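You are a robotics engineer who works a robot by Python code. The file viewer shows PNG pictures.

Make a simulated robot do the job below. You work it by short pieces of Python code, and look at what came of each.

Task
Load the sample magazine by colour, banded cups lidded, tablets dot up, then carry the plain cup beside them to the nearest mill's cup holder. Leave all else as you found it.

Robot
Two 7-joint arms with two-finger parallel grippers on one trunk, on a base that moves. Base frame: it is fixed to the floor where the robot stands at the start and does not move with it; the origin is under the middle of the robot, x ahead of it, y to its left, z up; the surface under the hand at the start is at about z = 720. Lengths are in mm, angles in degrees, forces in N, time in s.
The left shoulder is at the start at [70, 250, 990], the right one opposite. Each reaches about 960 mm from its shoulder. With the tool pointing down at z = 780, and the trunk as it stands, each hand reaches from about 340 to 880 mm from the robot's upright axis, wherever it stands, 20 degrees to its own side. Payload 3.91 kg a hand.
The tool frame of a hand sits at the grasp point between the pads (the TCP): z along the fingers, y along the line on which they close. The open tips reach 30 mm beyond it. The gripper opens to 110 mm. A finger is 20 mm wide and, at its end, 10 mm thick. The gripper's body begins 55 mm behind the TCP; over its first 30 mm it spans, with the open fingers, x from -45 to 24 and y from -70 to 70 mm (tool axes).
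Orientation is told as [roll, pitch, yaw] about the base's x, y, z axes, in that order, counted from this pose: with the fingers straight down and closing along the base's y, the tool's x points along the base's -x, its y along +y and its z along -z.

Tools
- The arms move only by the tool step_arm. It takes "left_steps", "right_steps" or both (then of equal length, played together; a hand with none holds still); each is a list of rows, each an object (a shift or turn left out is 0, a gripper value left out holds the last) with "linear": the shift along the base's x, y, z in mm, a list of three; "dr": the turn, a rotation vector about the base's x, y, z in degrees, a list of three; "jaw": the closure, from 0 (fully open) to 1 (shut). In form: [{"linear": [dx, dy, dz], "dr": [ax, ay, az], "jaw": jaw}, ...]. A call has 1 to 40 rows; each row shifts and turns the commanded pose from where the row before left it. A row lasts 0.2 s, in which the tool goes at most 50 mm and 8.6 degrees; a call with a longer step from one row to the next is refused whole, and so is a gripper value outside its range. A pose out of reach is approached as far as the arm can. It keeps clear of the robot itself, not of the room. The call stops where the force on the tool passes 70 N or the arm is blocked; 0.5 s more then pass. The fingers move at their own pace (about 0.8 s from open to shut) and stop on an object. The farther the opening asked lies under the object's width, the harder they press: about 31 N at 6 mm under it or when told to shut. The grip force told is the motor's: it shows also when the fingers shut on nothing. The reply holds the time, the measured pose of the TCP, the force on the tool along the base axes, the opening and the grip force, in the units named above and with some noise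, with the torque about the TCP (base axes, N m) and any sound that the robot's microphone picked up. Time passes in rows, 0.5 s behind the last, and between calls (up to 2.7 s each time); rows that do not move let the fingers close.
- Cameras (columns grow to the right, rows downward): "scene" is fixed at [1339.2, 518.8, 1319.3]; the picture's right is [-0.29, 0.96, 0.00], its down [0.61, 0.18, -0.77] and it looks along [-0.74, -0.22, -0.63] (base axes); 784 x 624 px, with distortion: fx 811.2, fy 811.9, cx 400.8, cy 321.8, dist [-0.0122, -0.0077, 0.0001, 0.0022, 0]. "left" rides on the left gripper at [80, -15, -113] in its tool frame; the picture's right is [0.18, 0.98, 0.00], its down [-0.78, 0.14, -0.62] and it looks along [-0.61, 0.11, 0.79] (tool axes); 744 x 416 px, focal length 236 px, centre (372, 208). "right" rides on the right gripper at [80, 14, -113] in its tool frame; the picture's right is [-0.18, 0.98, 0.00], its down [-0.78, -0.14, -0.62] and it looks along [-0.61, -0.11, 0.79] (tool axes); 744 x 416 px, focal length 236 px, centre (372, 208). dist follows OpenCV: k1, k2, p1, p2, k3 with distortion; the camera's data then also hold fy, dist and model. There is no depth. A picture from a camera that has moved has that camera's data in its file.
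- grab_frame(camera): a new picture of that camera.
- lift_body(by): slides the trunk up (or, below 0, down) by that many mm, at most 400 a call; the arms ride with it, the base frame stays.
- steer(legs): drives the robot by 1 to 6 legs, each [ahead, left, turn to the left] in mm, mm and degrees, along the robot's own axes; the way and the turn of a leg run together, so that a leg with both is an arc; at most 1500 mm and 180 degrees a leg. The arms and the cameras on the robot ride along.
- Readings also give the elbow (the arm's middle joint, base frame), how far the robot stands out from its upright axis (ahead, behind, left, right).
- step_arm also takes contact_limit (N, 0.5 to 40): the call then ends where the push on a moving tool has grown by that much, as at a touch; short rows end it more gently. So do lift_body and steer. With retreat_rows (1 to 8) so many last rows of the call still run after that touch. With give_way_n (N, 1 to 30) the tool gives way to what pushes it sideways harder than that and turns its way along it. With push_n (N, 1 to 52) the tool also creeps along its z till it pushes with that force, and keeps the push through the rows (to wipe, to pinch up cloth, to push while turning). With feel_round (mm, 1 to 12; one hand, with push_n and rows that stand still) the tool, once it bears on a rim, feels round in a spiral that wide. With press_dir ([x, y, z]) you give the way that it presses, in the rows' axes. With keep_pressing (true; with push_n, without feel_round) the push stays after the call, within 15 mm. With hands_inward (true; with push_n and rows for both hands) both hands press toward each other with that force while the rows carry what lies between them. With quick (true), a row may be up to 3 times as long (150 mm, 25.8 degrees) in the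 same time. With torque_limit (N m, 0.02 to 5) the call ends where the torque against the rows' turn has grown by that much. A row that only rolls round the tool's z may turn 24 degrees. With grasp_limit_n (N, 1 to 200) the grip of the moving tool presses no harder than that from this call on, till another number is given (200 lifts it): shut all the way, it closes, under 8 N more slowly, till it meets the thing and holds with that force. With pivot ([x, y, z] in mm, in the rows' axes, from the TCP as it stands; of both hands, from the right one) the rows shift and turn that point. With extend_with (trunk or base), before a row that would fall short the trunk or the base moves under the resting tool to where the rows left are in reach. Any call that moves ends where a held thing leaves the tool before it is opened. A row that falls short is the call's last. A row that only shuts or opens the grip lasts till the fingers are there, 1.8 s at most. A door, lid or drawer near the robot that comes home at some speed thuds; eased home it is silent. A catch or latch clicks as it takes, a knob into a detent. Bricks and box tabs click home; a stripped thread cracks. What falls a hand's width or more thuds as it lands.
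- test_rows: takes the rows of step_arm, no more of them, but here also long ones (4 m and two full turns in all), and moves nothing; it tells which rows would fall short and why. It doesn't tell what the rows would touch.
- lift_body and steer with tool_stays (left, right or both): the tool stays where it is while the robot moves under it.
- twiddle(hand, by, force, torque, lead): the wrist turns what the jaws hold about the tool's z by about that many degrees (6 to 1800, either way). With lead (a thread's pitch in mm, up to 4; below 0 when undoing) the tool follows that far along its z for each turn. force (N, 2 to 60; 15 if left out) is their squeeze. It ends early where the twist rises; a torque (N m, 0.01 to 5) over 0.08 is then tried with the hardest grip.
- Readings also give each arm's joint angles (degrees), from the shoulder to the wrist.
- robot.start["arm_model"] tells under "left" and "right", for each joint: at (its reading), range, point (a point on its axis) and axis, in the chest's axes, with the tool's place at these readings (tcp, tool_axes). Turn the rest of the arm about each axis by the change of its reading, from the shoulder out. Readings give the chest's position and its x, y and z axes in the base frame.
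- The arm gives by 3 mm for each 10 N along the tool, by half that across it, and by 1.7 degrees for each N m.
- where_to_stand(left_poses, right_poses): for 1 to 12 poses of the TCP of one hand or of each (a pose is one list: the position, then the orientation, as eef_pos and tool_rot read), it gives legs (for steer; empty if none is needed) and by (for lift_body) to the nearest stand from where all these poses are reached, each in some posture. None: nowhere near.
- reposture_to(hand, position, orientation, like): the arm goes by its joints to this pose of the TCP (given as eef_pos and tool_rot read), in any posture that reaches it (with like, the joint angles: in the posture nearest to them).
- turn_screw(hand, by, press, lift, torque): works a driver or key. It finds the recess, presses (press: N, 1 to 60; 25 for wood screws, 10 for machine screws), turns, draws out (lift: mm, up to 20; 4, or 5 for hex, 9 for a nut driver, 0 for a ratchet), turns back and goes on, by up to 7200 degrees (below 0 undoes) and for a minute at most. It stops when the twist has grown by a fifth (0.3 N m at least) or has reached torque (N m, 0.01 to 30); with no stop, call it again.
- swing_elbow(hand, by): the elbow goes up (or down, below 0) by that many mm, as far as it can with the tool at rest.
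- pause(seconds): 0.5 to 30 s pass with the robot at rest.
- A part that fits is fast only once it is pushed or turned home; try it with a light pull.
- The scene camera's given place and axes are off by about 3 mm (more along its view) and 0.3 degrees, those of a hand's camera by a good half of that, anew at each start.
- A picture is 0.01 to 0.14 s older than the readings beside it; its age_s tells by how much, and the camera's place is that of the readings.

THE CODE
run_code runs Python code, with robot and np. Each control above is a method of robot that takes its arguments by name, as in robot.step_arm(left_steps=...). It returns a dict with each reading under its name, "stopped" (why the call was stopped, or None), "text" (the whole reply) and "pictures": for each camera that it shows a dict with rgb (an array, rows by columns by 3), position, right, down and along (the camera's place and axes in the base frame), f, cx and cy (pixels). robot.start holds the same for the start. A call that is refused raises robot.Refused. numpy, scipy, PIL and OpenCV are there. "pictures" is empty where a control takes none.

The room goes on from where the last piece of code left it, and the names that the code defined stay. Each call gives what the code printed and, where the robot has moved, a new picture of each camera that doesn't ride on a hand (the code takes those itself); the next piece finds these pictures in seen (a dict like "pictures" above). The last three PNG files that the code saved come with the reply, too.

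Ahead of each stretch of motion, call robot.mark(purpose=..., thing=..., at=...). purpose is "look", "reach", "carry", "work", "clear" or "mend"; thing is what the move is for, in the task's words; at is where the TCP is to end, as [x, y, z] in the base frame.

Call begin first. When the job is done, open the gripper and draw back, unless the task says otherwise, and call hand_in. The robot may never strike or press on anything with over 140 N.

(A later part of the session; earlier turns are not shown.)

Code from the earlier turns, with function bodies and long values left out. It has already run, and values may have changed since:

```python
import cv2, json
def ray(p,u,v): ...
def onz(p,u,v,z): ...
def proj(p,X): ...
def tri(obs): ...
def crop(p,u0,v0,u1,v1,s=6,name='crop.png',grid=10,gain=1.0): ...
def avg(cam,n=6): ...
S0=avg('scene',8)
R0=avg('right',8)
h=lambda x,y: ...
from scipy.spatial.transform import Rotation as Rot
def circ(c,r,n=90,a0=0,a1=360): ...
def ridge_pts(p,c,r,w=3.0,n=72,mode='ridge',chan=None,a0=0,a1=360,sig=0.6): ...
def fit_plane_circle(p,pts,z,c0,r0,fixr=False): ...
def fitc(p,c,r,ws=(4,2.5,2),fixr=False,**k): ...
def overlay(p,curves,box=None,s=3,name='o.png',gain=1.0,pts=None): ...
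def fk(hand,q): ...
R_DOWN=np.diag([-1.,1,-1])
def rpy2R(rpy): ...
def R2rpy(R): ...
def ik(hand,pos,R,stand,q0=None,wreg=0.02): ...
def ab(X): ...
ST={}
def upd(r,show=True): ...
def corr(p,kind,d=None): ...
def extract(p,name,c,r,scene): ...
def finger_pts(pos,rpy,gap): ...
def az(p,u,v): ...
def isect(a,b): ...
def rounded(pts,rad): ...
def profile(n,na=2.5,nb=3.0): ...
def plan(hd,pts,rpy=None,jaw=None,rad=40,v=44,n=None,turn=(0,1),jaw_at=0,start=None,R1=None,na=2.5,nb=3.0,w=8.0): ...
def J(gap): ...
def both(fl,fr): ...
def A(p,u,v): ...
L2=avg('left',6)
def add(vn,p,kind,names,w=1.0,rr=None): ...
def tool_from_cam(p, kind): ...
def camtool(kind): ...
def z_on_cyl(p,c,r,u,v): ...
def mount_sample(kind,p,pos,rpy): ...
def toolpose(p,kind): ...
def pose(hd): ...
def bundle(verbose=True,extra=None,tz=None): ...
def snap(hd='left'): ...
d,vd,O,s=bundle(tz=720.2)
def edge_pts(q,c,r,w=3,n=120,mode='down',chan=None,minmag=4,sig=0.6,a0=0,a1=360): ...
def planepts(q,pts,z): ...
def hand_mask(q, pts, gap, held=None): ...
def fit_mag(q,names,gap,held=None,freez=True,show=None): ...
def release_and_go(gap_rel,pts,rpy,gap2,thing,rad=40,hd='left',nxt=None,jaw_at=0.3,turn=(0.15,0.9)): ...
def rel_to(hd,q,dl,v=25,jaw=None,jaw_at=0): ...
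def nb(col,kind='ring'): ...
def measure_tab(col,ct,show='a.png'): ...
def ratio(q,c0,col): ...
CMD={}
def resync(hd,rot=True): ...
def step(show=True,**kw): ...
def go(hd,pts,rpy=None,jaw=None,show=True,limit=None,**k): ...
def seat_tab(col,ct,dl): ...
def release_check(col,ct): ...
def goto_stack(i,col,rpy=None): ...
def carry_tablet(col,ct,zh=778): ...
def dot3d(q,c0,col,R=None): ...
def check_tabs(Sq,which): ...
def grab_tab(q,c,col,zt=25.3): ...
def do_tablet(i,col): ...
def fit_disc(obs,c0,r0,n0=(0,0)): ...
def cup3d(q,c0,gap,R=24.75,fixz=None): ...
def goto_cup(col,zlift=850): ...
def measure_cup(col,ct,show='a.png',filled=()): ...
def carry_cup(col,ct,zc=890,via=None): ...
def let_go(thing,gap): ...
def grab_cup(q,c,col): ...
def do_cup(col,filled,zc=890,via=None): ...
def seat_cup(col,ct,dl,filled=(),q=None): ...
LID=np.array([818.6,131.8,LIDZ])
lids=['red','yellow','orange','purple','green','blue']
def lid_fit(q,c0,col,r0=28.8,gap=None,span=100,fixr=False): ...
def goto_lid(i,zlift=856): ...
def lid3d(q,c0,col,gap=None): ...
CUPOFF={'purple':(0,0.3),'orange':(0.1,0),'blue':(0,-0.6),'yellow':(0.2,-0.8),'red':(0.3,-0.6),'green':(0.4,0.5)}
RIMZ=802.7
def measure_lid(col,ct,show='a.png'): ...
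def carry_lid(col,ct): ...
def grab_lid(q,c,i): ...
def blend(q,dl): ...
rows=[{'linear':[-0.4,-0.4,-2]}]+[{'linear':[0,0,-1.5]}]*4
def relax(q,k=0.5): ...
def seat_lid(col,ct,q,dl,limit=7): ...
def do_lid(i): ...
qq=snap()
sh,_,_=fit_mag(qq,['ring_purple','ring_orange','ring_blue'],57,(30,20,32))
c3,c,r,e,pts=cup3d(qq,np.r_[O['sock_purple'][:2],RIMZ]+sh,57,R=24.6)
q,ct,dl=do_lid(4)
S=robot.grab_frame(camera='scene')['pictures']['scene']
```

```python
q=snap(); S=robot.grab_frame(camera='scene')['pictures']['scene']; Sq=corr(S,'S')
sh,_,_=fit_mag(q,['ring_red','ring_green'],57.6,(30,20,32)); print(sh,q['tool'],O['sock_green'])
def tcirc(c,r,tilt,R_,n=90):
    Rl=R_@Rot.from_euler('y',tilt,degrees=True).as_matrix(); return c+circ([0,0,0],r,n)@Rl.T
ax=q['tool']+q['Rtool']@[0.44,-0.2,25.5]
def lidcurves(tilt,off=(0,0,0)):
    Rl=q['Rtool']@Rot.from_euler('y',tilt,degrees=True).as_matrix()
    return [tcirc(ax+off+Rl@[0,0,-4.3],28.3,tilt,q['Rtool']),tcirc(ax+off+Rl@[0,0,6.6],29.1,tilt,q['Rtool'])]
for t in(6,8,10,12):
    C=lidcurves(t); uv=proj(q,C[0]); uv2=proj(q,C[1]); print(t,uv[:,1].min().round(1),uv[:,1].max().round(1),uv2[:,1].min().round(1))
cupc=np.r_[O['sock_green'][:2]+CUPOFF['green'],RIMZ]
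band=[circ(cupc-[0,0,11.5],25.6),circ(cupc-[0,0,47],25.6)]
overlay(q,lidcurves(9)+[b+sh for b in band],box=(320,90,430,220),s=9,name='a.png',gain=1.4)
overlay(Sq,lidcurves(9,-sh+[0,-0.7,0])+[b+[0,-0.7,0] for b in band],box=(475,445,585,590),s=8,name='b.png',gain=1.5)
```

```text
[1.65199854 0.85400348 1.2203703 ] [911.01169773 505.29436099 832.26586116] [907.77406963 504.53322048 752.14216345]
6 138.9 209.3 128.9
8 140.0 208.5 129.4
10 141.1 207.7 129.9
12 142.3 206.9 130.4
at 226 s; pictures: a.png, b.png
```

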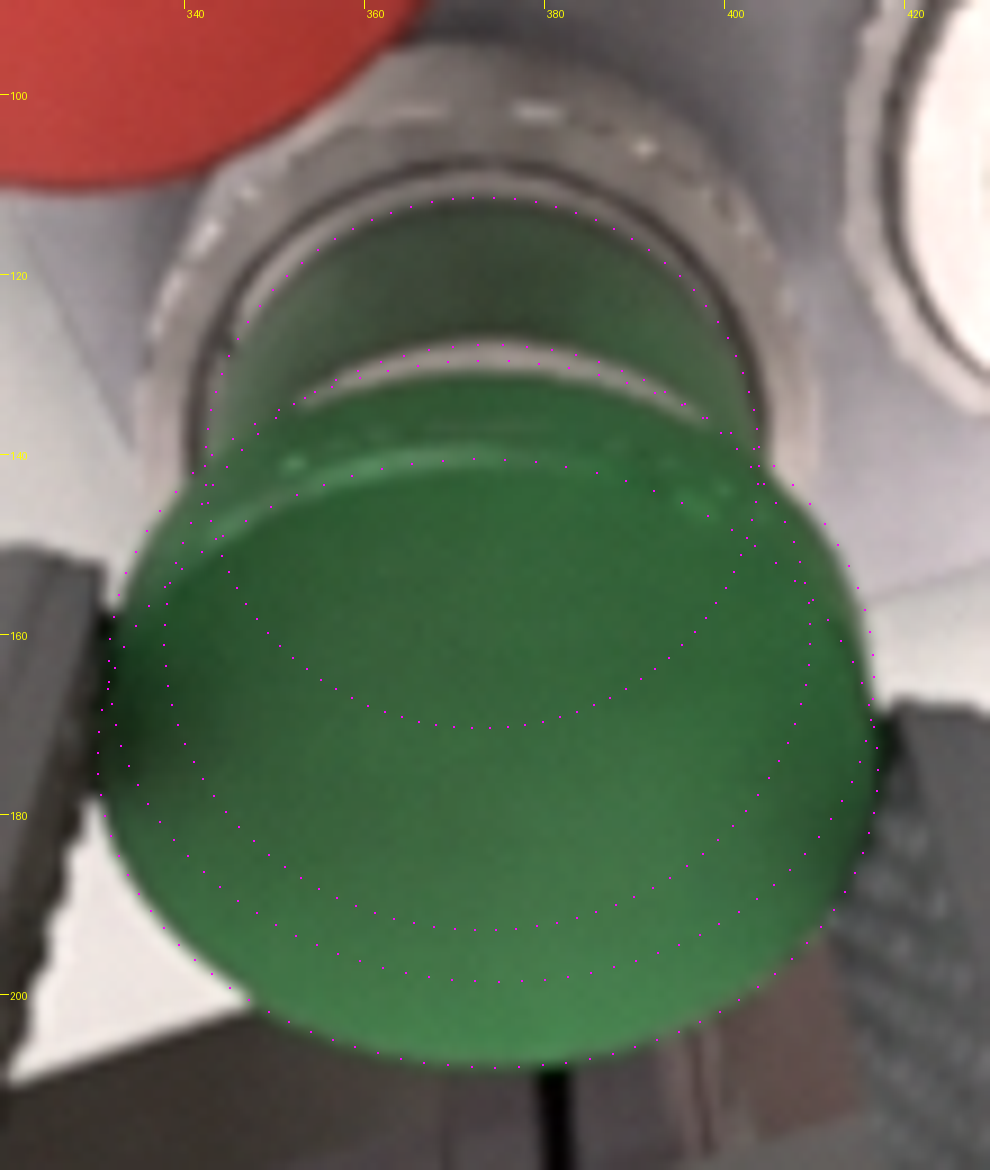

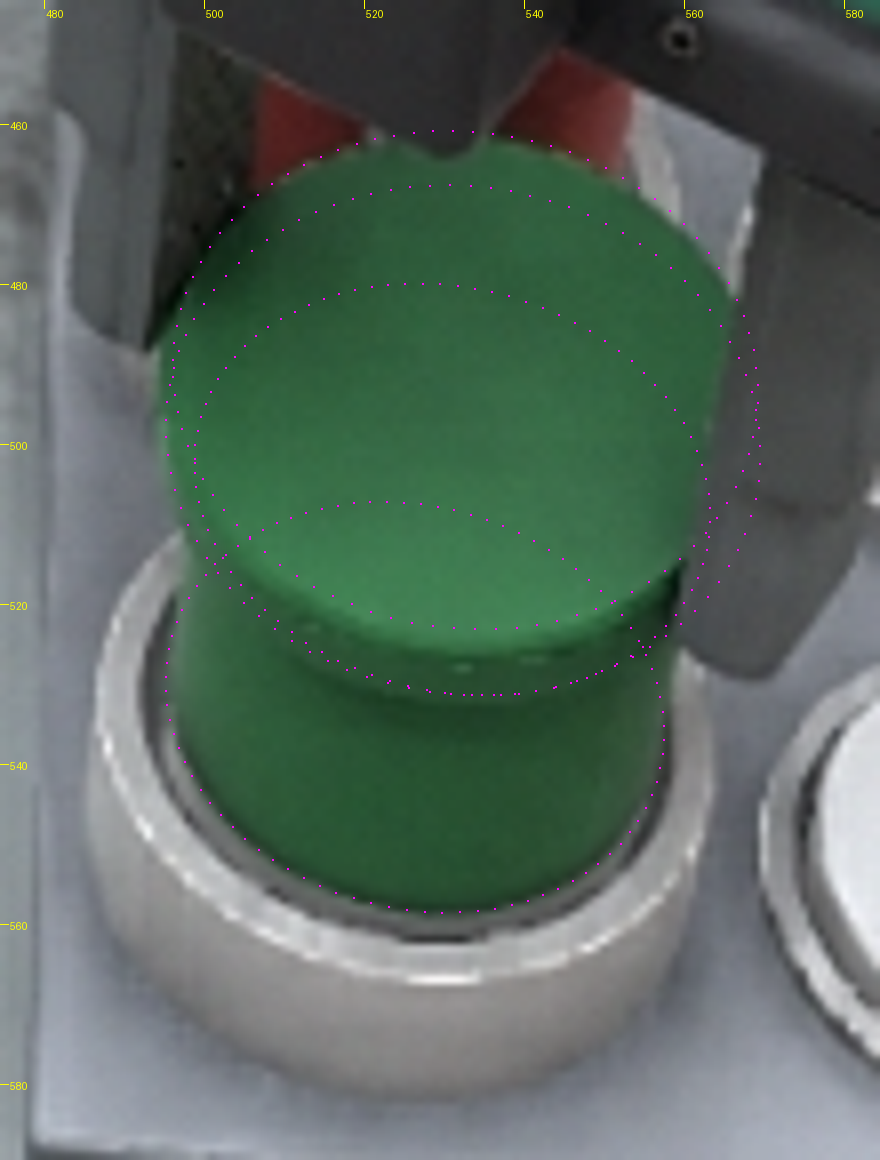

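```python
robot.mark(purpose='mend',thing='green lid',at=[908,505,827])
rows=[{'linear':[-1.2,0.2,0.6]},{'linear':[-0.9,0.1,0]}]+[{'linear':[0,0,-1.5]}]*7
r=step(left_steps=rows,contact_limit=8,show=False); print(r['left_wrist_force'],r['left_eef_pos'])
q,ct2,dl=measure_lid('green',np.array([0.4,-0.2,21.2]))
S=robot.grab_frame(camera='scene')['pictures']['scene']; crop(S,475,445,585,590,s=7,name='c.png',gain=1.5)
```

```text
stopped: stopped in row 9 (left hand): the force on the tool changed 
['heard: snap', "stopped in row 9 (left hand): the force on the tool changed by as much as was asked; the commanded pose now lies on the row's line, as far along as the tool got"]
[0.3, -0.8, -0.3] [906.4, 505.4, 826.6]
tool [909.5 505.2 827.8] [ -0.1  -0.7 -20.1] in tool [-0.5   0.03 21.21] 0.17 shift [2.74 0.13 0.86] 0.16 167 lid top to rim [ 0.74  0.26 -3.43] cmd err [ 1.2 -0.1  0.5] [-1.8  0.1 -0.7]
at 229 s; pictures: scene, a.png, c.png
```

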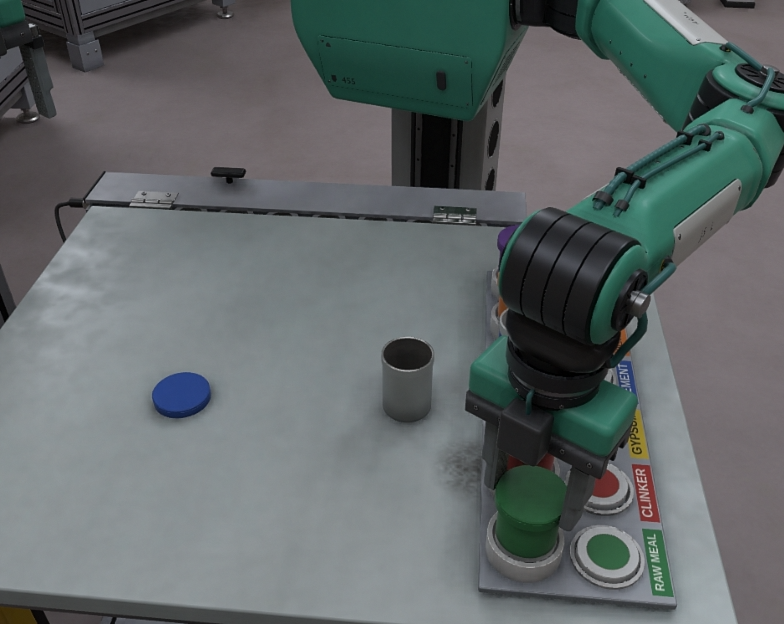

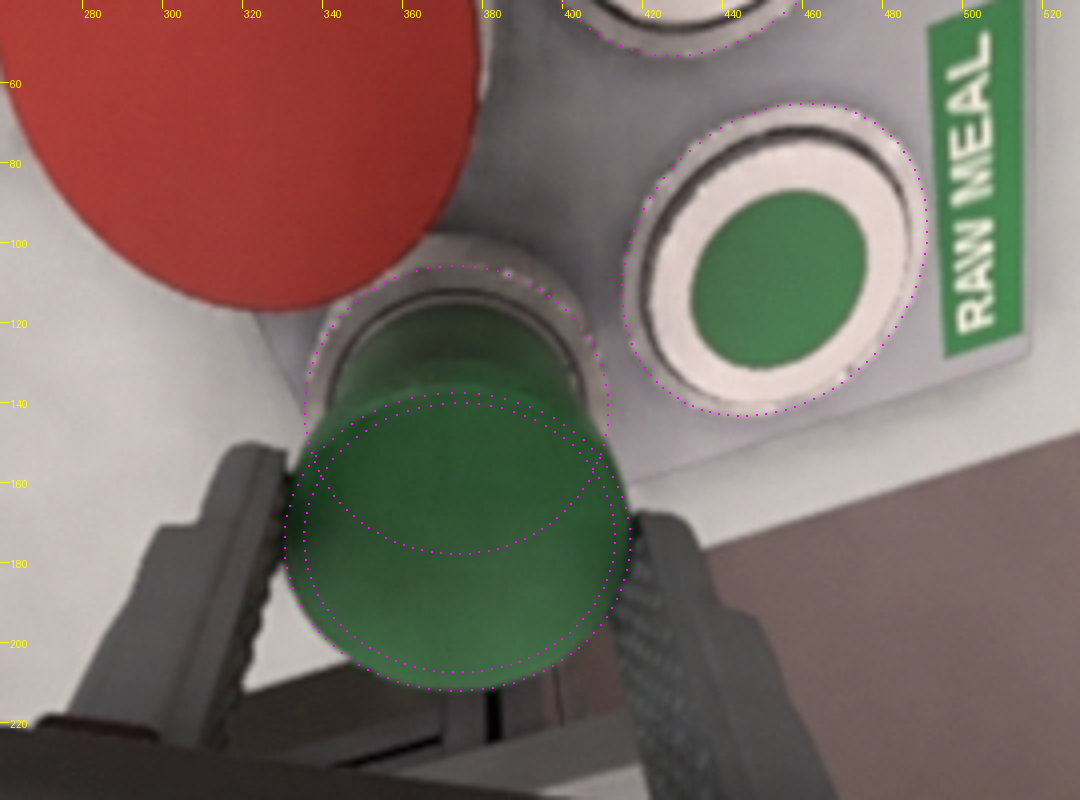

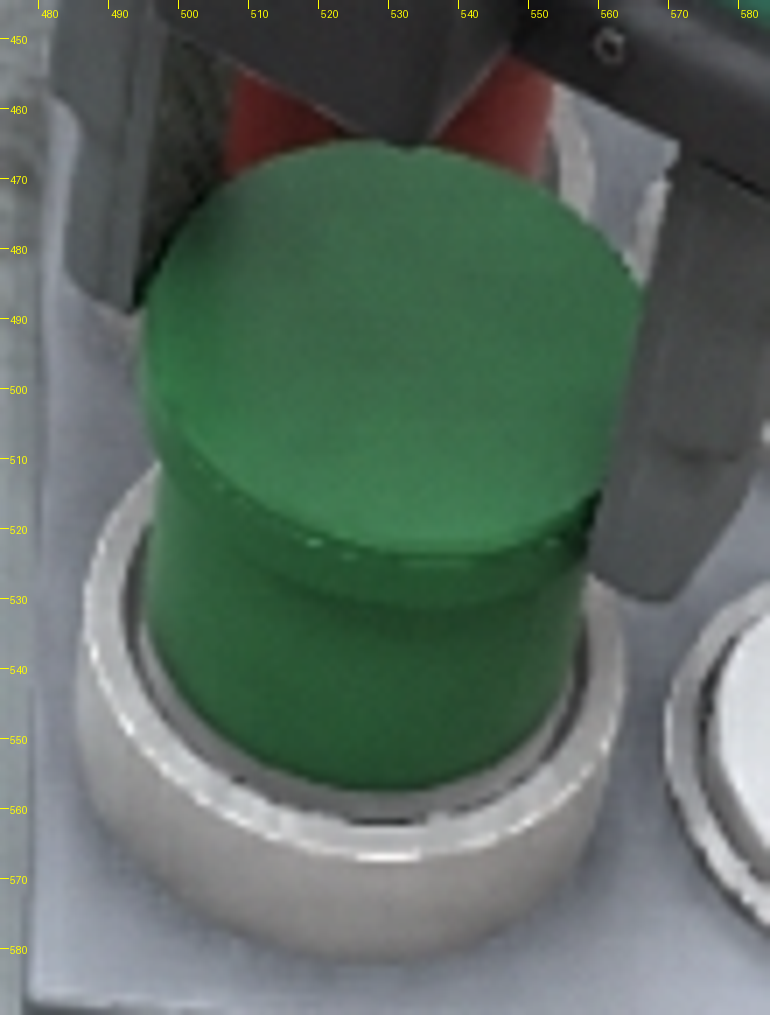

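```python
let_go('green lid',68)
CUPOFF['blue']=(-0.3,-0.6)
q,ct,dl=do_lid(5)
S=robot.grab_frame(camera='scene')['pictures']['scene']; crop(S,470,220,640,600,s=4,name='c.png',gain=1.2)
```

```text
t 233.1 stopped: None
  left [817.0, 131.6, 770.1] [0.5, -0.3, -19.7] F [1.1, -0.2, 0.2] gap 74.2 0.0 elb [595.2, 434.8, 946.0]
  right [731.4, -87.7, 975.4] [0.4, -0.3, 69.6] F [0.1, -0.4, -0.3] gap 110.0 0.0 elb [452.9, -315.0, 1060.0]
lid [819.5 133.1 731.2] 28.77 0.08 80 in tool [-1.09  0.64 40.61] cmd err [-0.6  0.8  1.3] [-1.6 -0.2 -0.4]
before closing: by size [ 1.08 -1.53 19.9 ] by height [ 0.43 -1.42 21.01] reading 22.0 28.49
held [ 0.1  -0.46 21.01] 0.0 57.5 18.0
t 239.2 stopped: None
  left [693.0, 463.3, 844.7] [0.3, -0.2, -19.7] F [-1.3, 0.3, 0.1] gap 57.5 17.9 elb [460.1, 746.3, 967.7]
  right [731.2, -86.4, 975.4] [0.3, -0.2, 69.5] F [-0.1, -1.1, 0.5] gap 110.0 0.1 elb [453.9, -311.8, 1059.0]
tool [693.1 463.2 847.5] [  0.4  -0.1 -19.7] in tool [-2.400e-01  1.000e-02  2.101e+01] 0.2 shift [ 0.78 -0.43  1.65] 0.19 253 lid top to rim [ -2.57  -1.53 -22.99] cmd err [2.2 1.3 2.8] [ 2.1  1.5 -0. ]
stopped: stopped in row 5 (left hand): the force on the tool changed 
[-0.5, -0.6, -0.2] [687.3, 460.0, 833.9]
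tool [689.9 459.7 835.3] [  0.7  -0.3 -19.7] in tool [-0.76  0.62 21.02] 0.21 shift [ 1.49 -0.66  0.89] 0.17 249 lid top to rim [  0.49   1.2  -11.11] cmd err [ 0.5 -1.3  0.5] [-2.1 -1.  -0.8]
at 241 s; pictures: scene, b.png, a.png, c.png
```

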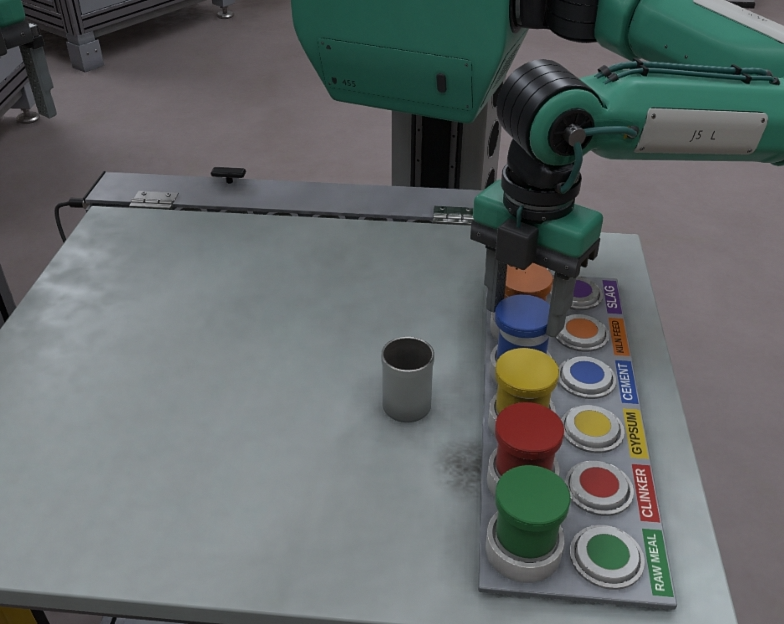

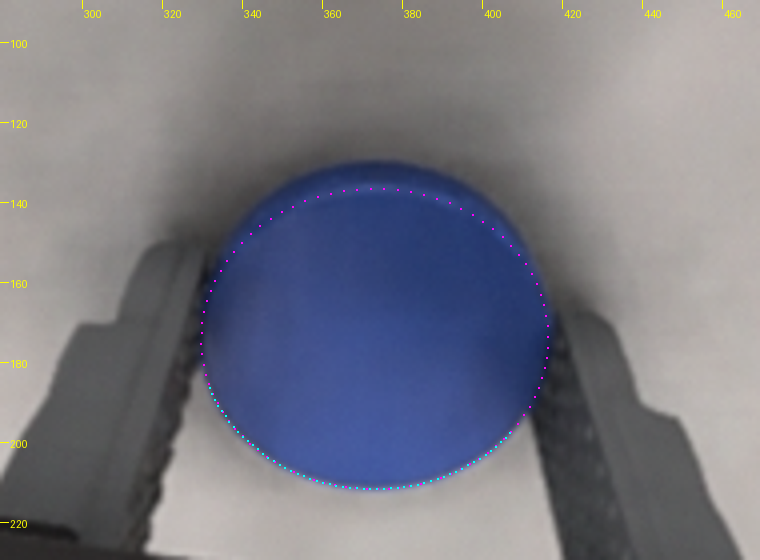

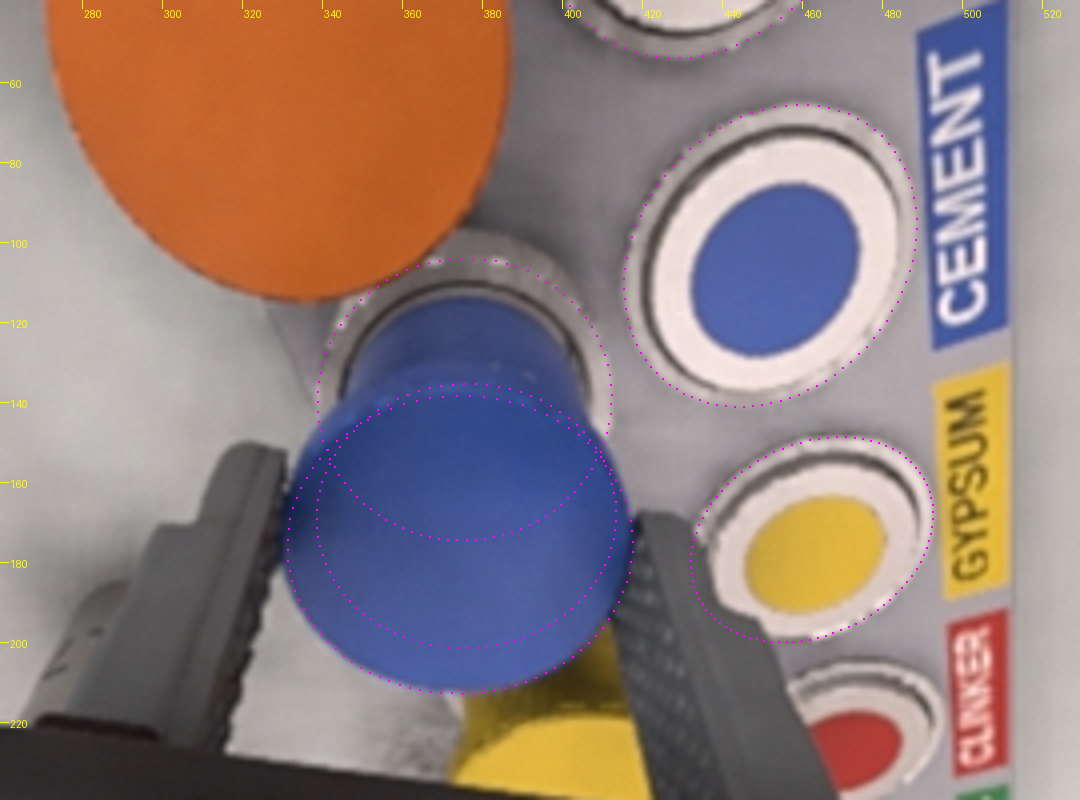

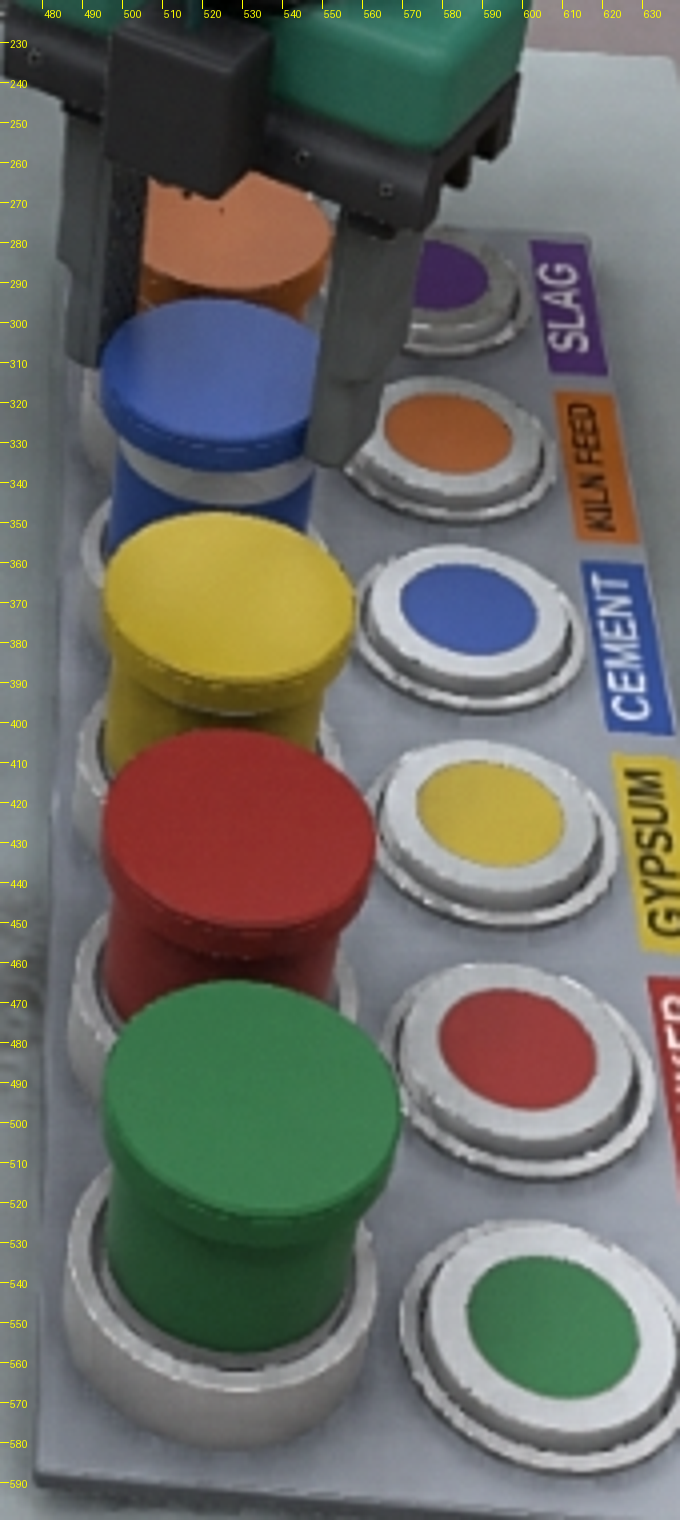

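```python
rows=[{'linear':[0.8,1.5,0.8]},{'linear':[0,0,0]}]+[{'linear':[0,0,-2.0]}]*7
r=step(left_steps=rows,contact_limit=7,show=False); print(r['left_wrist_force'],r['left_eef_pos'])
q,ct2,dl=measure_lid('blue',np.array([0.1,-0.3,21.0]))
S=robot.grab_frame(camera='scene')['pictures']['scene']; crop(S,470,260,600,400,s=7,name='c.png',gain=1.3)
```

```text
stopped: stopped in row 9 (left hand): the force on the tool changed 
['heard: snap', "stopped in row 9 (left hand): the force on the tool changed by as much as was asked; the commanded pose now lies on the row's line, as far along as the tool got"]
[1.3, 1.1, 0.4] [689.0, 462.1, 826.2]
tool [690.7 461.7 827.4] [  0.3  -0.1 -19.7] in tool [-1.07  0.31 21.  ] 0.2 shift [ 2.21 -0.56  0.28] 0.14 250 lid top to rim [ 0.33 -0.1  -3.51] cmd err [ 0.7 -0.2  0.5] [-1.   0.3 -0.7]
at 243 s; pictures: scene, a.png, c.png
```

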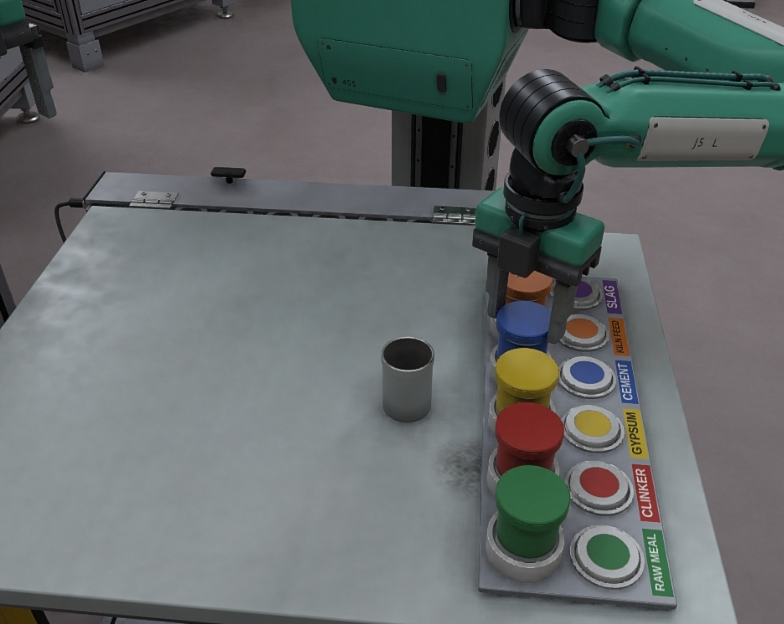

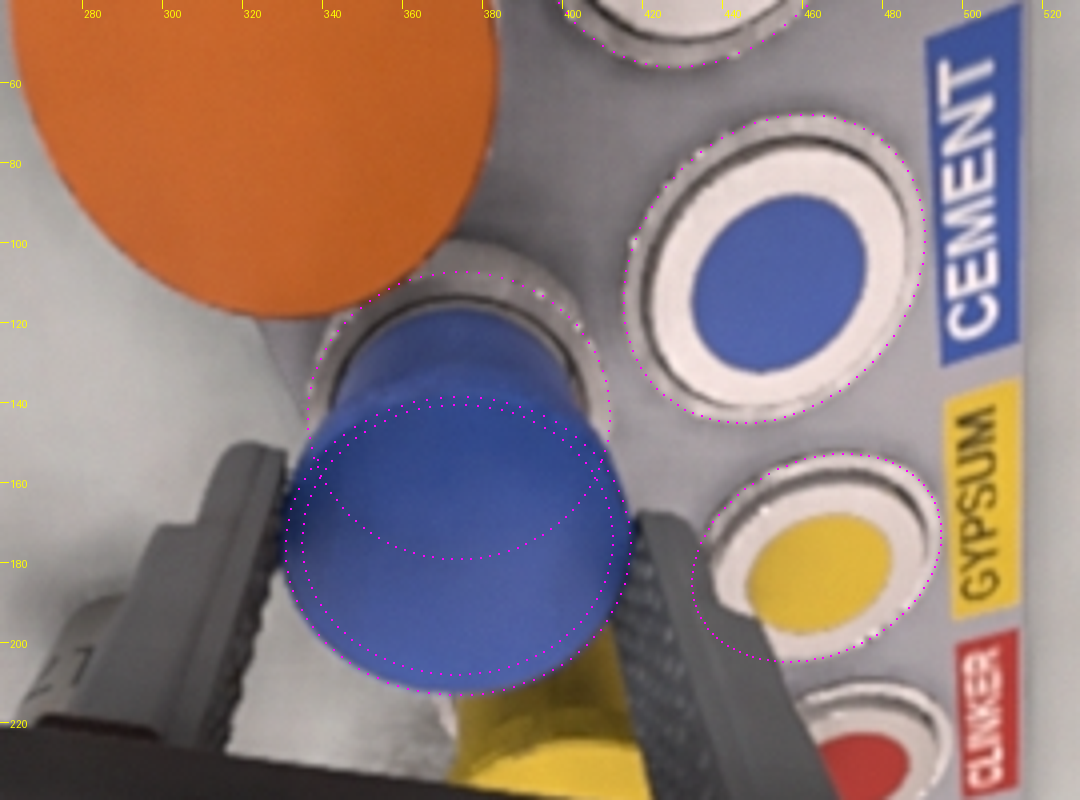

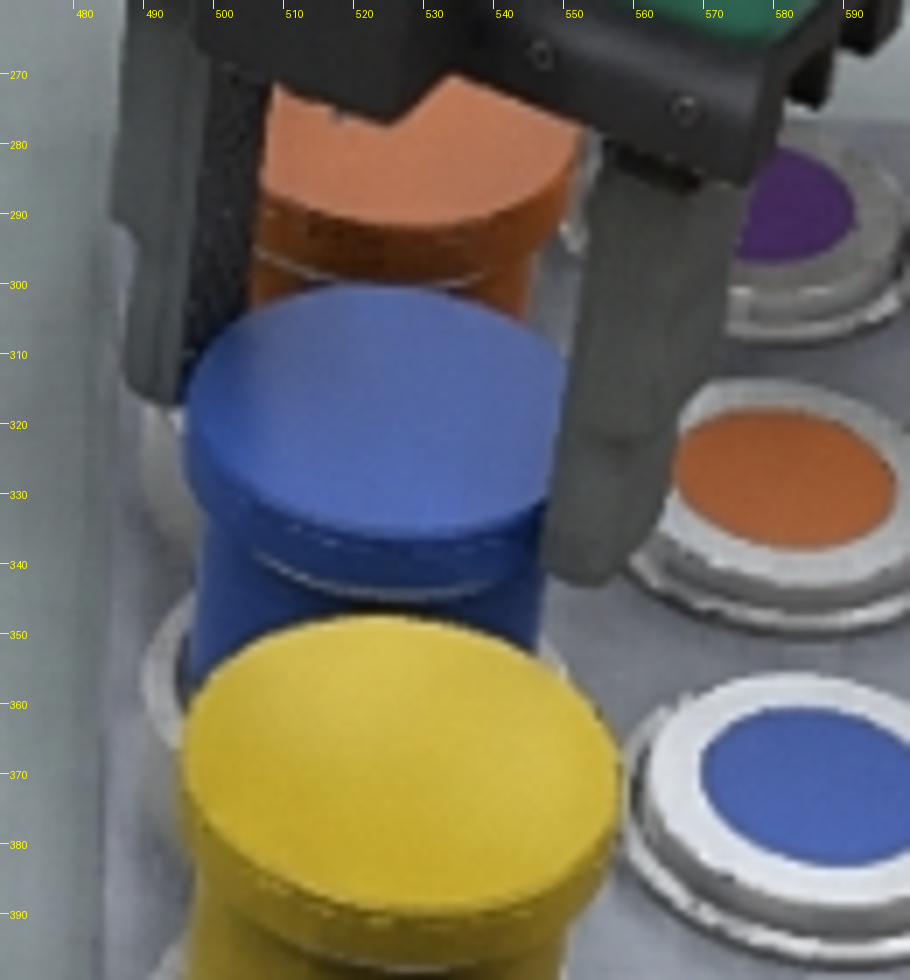

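```python
def upright(p,az_,el,f=450,W=1000,H=700,name=None,gain=1.4,grid=True):
    a,e=np.radians([az_,el]); al=np.array([np.cos(a)*np.cos(e),np.sin(a)*np.cos(e),np.sin(e)]); rt=np.array([np.sin(a),-np.cos(a),0]); dn=np.cross(al,rt)
    U,V=np.meshgrid(np.arange(W),np.arange(H)); D=((U-W/2)/f)[...,None]*rt+((V-H/2)/f)[...,None]*dn+al
    uv=proj(p,D.reshape(-1,3)*1000+p['position']).reshape(H,W,2).astype(np.float32); uv[(D@np.array(p['along']))<0.05]=-99
    rgb=np.clip(cv2.remap(p['rgb'],uv[...,0],uv[...,1],cv2.INTER_CUBIC).astype(float)*gain,0,255).astype(np.uint8)
    v=dict(position=np.array(p['position']),right=rt,down=dn,along=al,f=f,cx=W/2,cy=H/2,rgb=rgb)
    if name: crop(v,0,0,W,H,s=1,name=name,grid=50)
    return v
Rn=snap('right')
U1=upright(corr(L2,'L'),-75,-25,name='a.png'); U2=upright(corr(R0,'R'),-85,-40,name='b.png'); U3=upright(S0,-150,-22,f=1300,name='c.png')
```

```text
at 243 s; pictures: a.png, b.png, c.png
```

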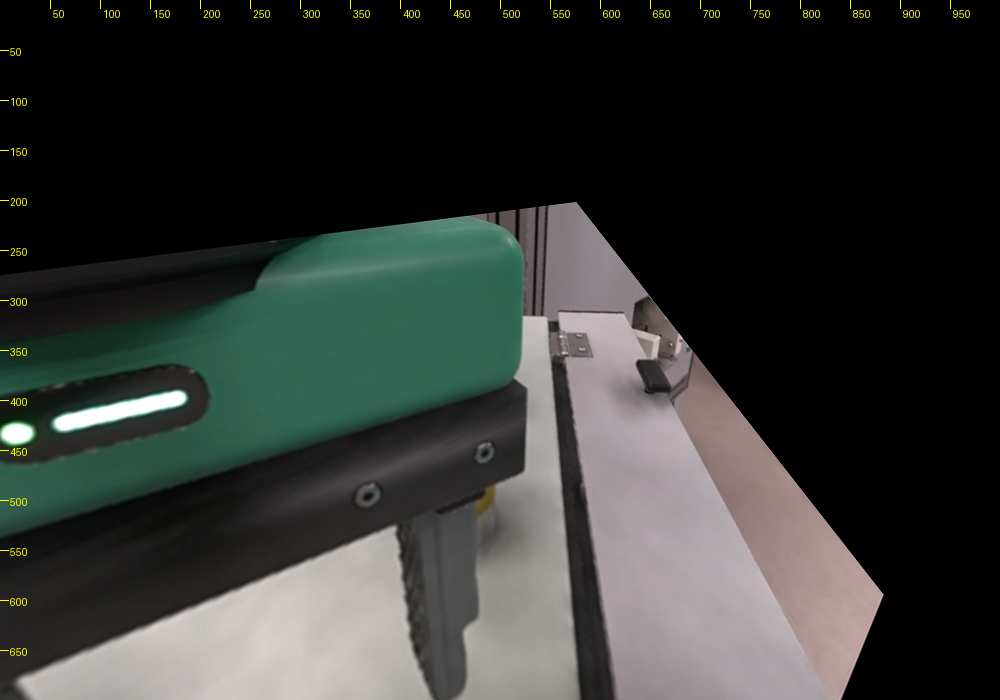

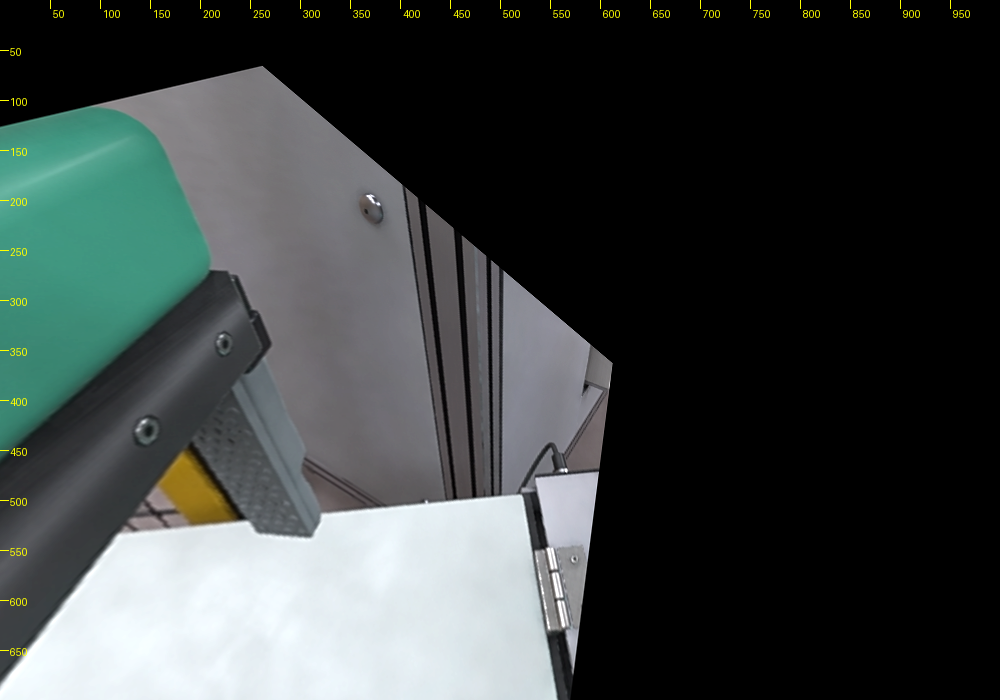

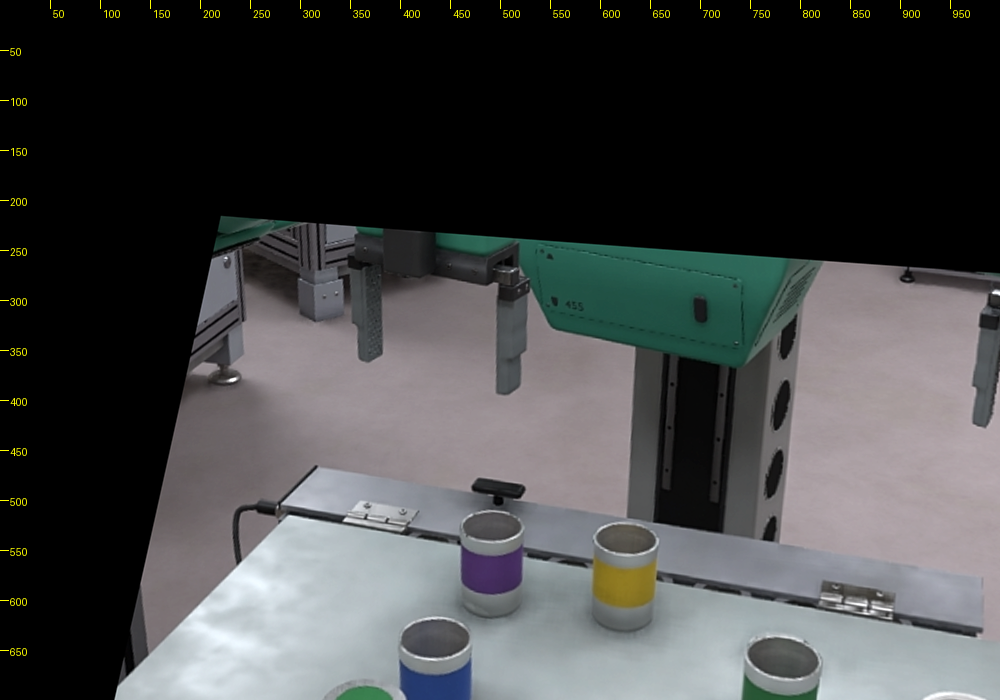

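```python
let_go('blue lid',68)
q,c=goto_cup('plain',zlift=852)
crop(q,280,70,470,230,s=5,name='b.png',gain=1.8)
S=robot.grab_frame(camera='scene')['pictures']['scene']; crop(S,460,200,700,620,s=4,name='c.png',grid=20,gain=1.15)
```

```text
t 245.7 stopped: None
  left [762.7, 359.6, 834.3] [0.3, -0.1, -19.8] F [0.2, 0.2, -0.5] gap 69.4 0.0 elb [540.7, 653.8, 966.1]
  right [731.2, -86.9, 975.0] [0.3, -0.3, 69.6] F [-1.0, -0.2, 0.0] gap 110.0 0.0 elb [454.0, -316.7, 1056.1]
rim by size [758.7 358.2 799.3] at z [762.6 357.6 791.7] 26.0 0.24 in tool [-0.8  -0.05 44.79] cmd err [ 0.8 -0.9  0.8]
at 246 s; pictures: scene, b.png, c.png
```

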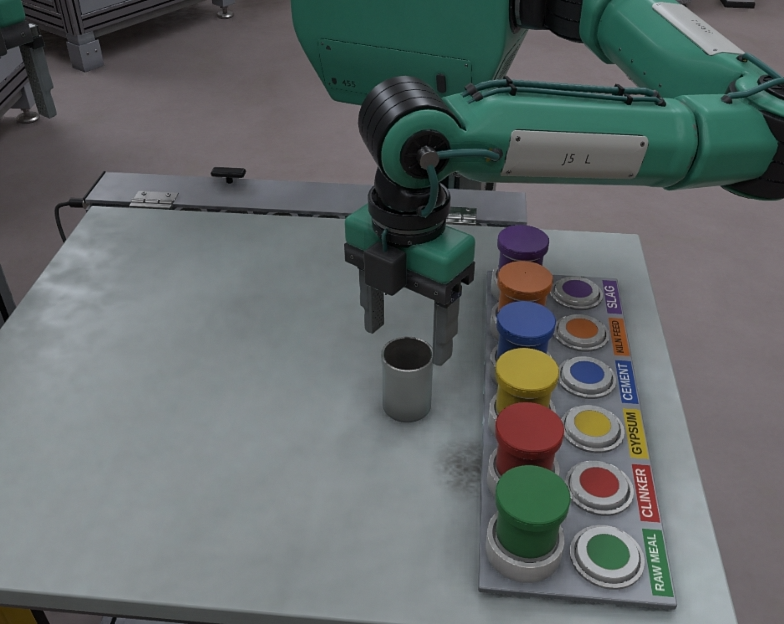

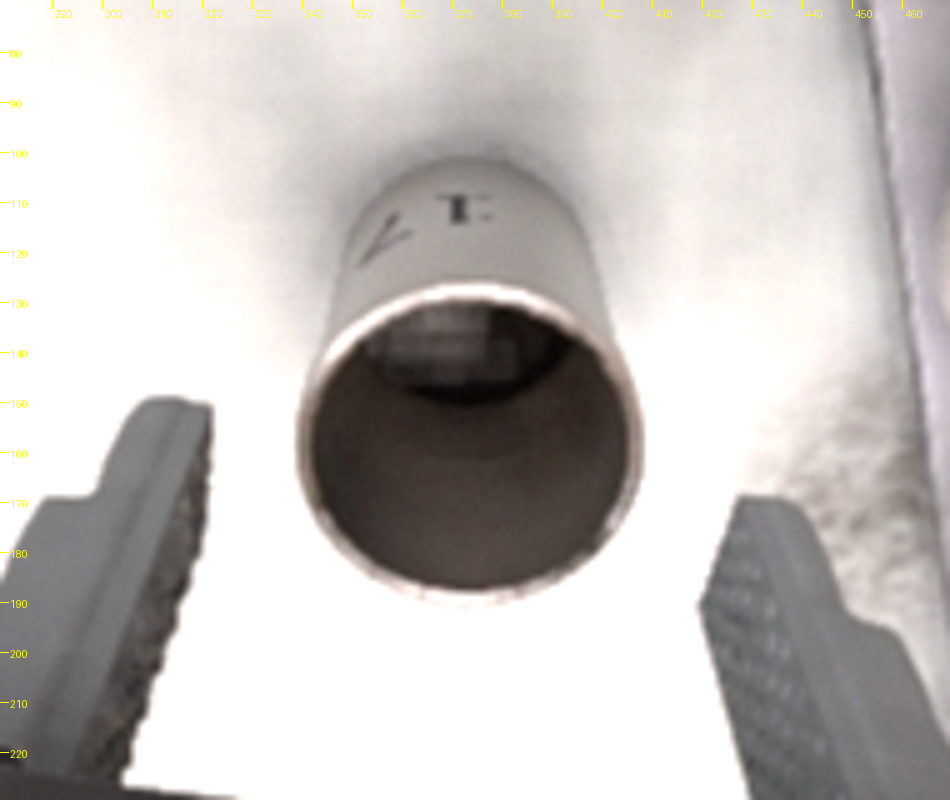

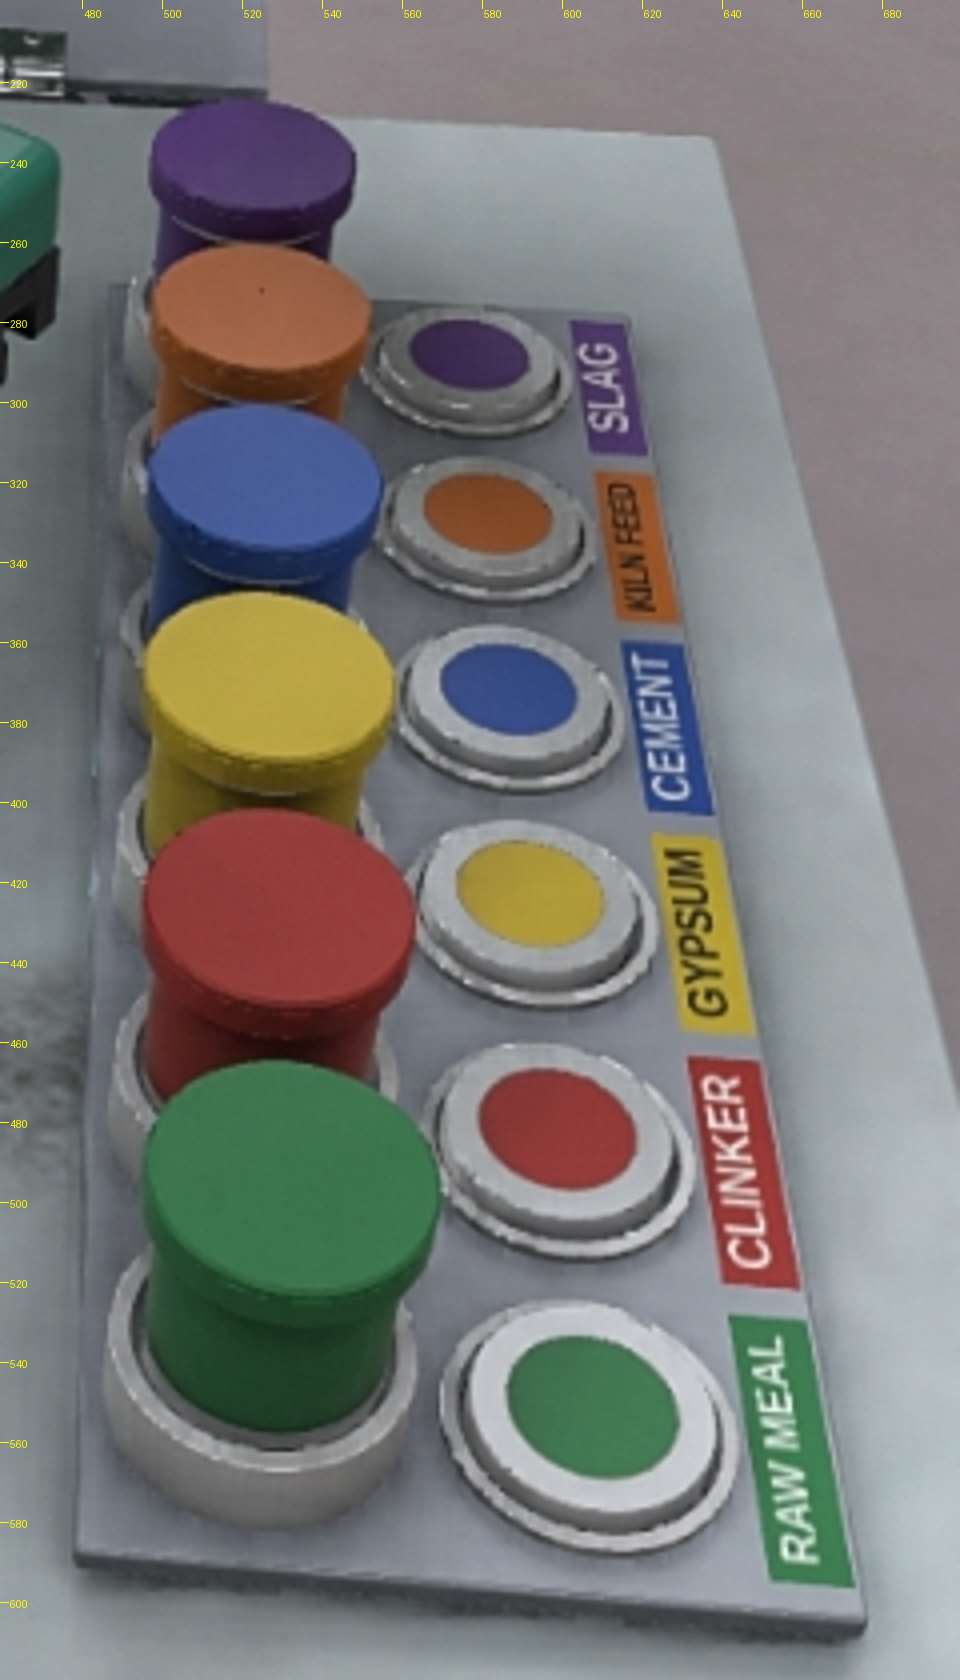

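```python
dl=c-q['tool']+[0,0,10]; dl[:2]*=0.7
go('left',[CMD['left'][0]+dl],None,J(62),v=20,jaw_at=0.6,na=1.5,nb=2,show=False)
step(left_steps=[{'jaw':J(42)}],grasp_limit_n=25)
q=snap(); c3,c,r,e,pts=cup3d(q,c,ST['left_finger_gap'],R=24.6); print(q['Rtool'].T@(c3-q['tool']),q['Rtool'].T@(c-q['tool']),r,e,q['tool'])
PL_Q=q; PL_H=(q['tool'][2]+ST['left_eef_pos'][2]+1)/2-720.3; print('cup bottom below TCP',PL_H)
overlay(q,[circ(c,r)],box=(280,90,470,240),s=4,name='b.png',gain=1.2,pts=pts)
print(ST['left_joint angles'],ST['right_joint angles'],ST['robot x, y, heading'],ST['chest position'])
```

```text
t 248.5 stopped: None
  left [761.1, 359.8, 800.1] [0.3, 0.0, -19.8] F [-0.3, 0.4, -0.7] gap 51.4 24.7 elb [535.9, 652.4, 948.0]
  right [731.2, -86.8, 975.2] [0.3, -0.3, 69.6] F [0.3, 0.8, 0.1] gap 110.0 0.1 elb [454.3, -315.2, 1053.6]
[ 3.75244731 -0.8778398   2.78474133] [-0.26682484 -0.11556279  8.94233349] 25.908771067255568 0.11335797365812184 [761.96835835 359.71644264 800.66600195]
cup bottom below TCP 80.58300097411166
[82.2, 39.2, -77.8, 91.8, 83.7, -97.5, 36.6] [101.7, 38.4, -80.8, 84.1, 98.0, -107.0, -26.6] [109.3, 201.4, -5.1] [112.9, 200.8, 986.1]
at 249 s; pictures: scene, b.png
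```

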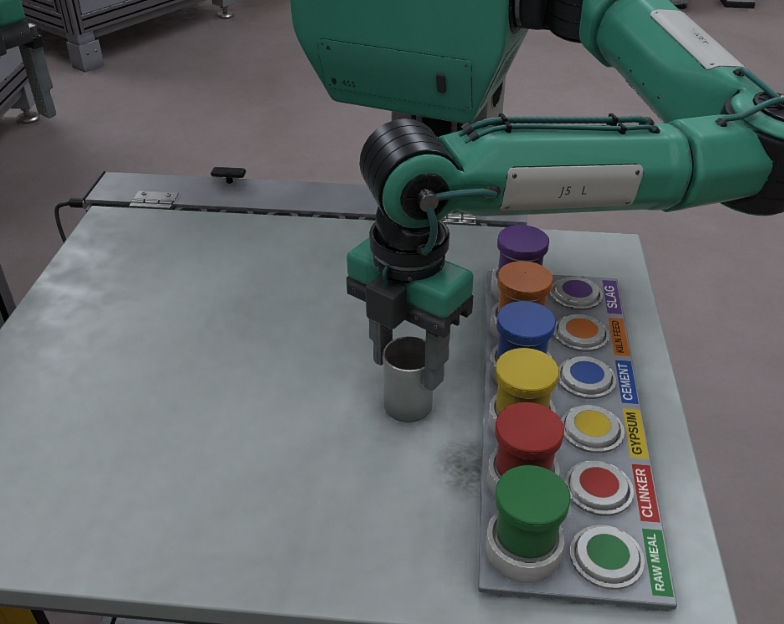

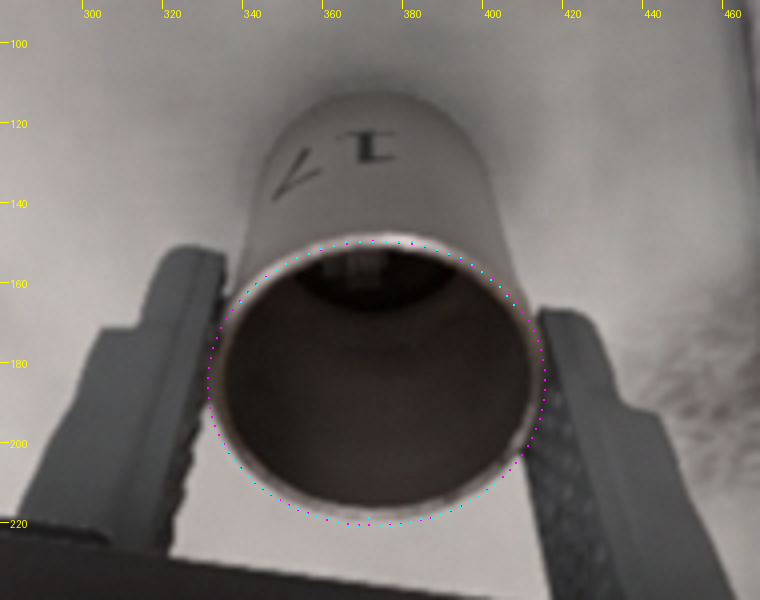

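```python
p0=CMD['left'][0]
robot.mark(purpose='carry',thing='plain cup',at=[600,350,930])
go('left',[[p0[0],p0[1],925],[600,350,930]],[0,0,-20],rad=50)
r=upd(robot.steer(legs=[[-300,0,0],[-110,0,-45]])); print(r['robot x, y, heading'],r['stands out'],r['right_joint angles'])
resync('left'); resync('right')
def Rtool(az_,el,roll=0):
    # tool z toward (az, el); camera below it for roll 0
    return Rot.from_euler('z',az_,degrees=True).as_matrix()@Rot.from_euler('y',-(90+el),degrees=True).as_matrix()@R_DOWN@Rot.from_euler('z',roll,degrees=True).as_matrix()
def W(rel):
    x,y,hd=ST['robot x, y, heading']; return Rot.from_euler('z',hd,degrees=True).apply(rel)+[x,y,0]
hd_=ST['robot x, y, heading'][2]
tgt=W([520,-230,1090]); rows=plan('right',[tgt],R1=Rtool(hd_-5,-22),start=CMD['right'])
print(tgt,len(rows),robot.test_rows(right_steps=rows)['text'])
Rn=snap('right'); crop(Rn,0,0,744,416,s=2,name='a.png',grid=40); Ln=snap('left'); crop(Ln,0,0,744,416,s=2,name='b.png',grid=40)
```

```text
t 250.9 stopped: None
  left [600.5, 351.8, 930.3] [0.3, 0.2, -19.7] F [-0.1, -0.2, -0.9] gap 51.4 25.2 elb [502.5, 700.0, 1038.6]
  right [731.2, -86.5, 975.6] [0.3, -0.2, 69.7] F [-0.5, 0.2, -0.7] gap 110.0 0.1 elb [456.1, -313.0, 1053.5]
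t 255.1 stopped: None
  left [165.0, 22.6, 928.0] [0.2, -0.2, -66.2] F [0.0, 0.6, -1.5] gap 51.4 24.8 elb [347.8, 335.7, 1035.3]
  right [-61.9, -373.4, 974.9] [0.5, -0.1, 23.2] F [-0.6, -0.1, -0.8] gap 110.0 0.0 elb [-415.4, -328.3, 1053.8]
[-282.2, 273.5, -51.1] [716.0, 290.0, 605.0, 560.0] [102.2, 38.2, -80.9, 83.7, 98.3, -107.2, -26.8]
[-134.65513418 -275.61794049 1090.        ] 16 every row is in reach
at 255 s; pictures: scene, a.png, b.png
```

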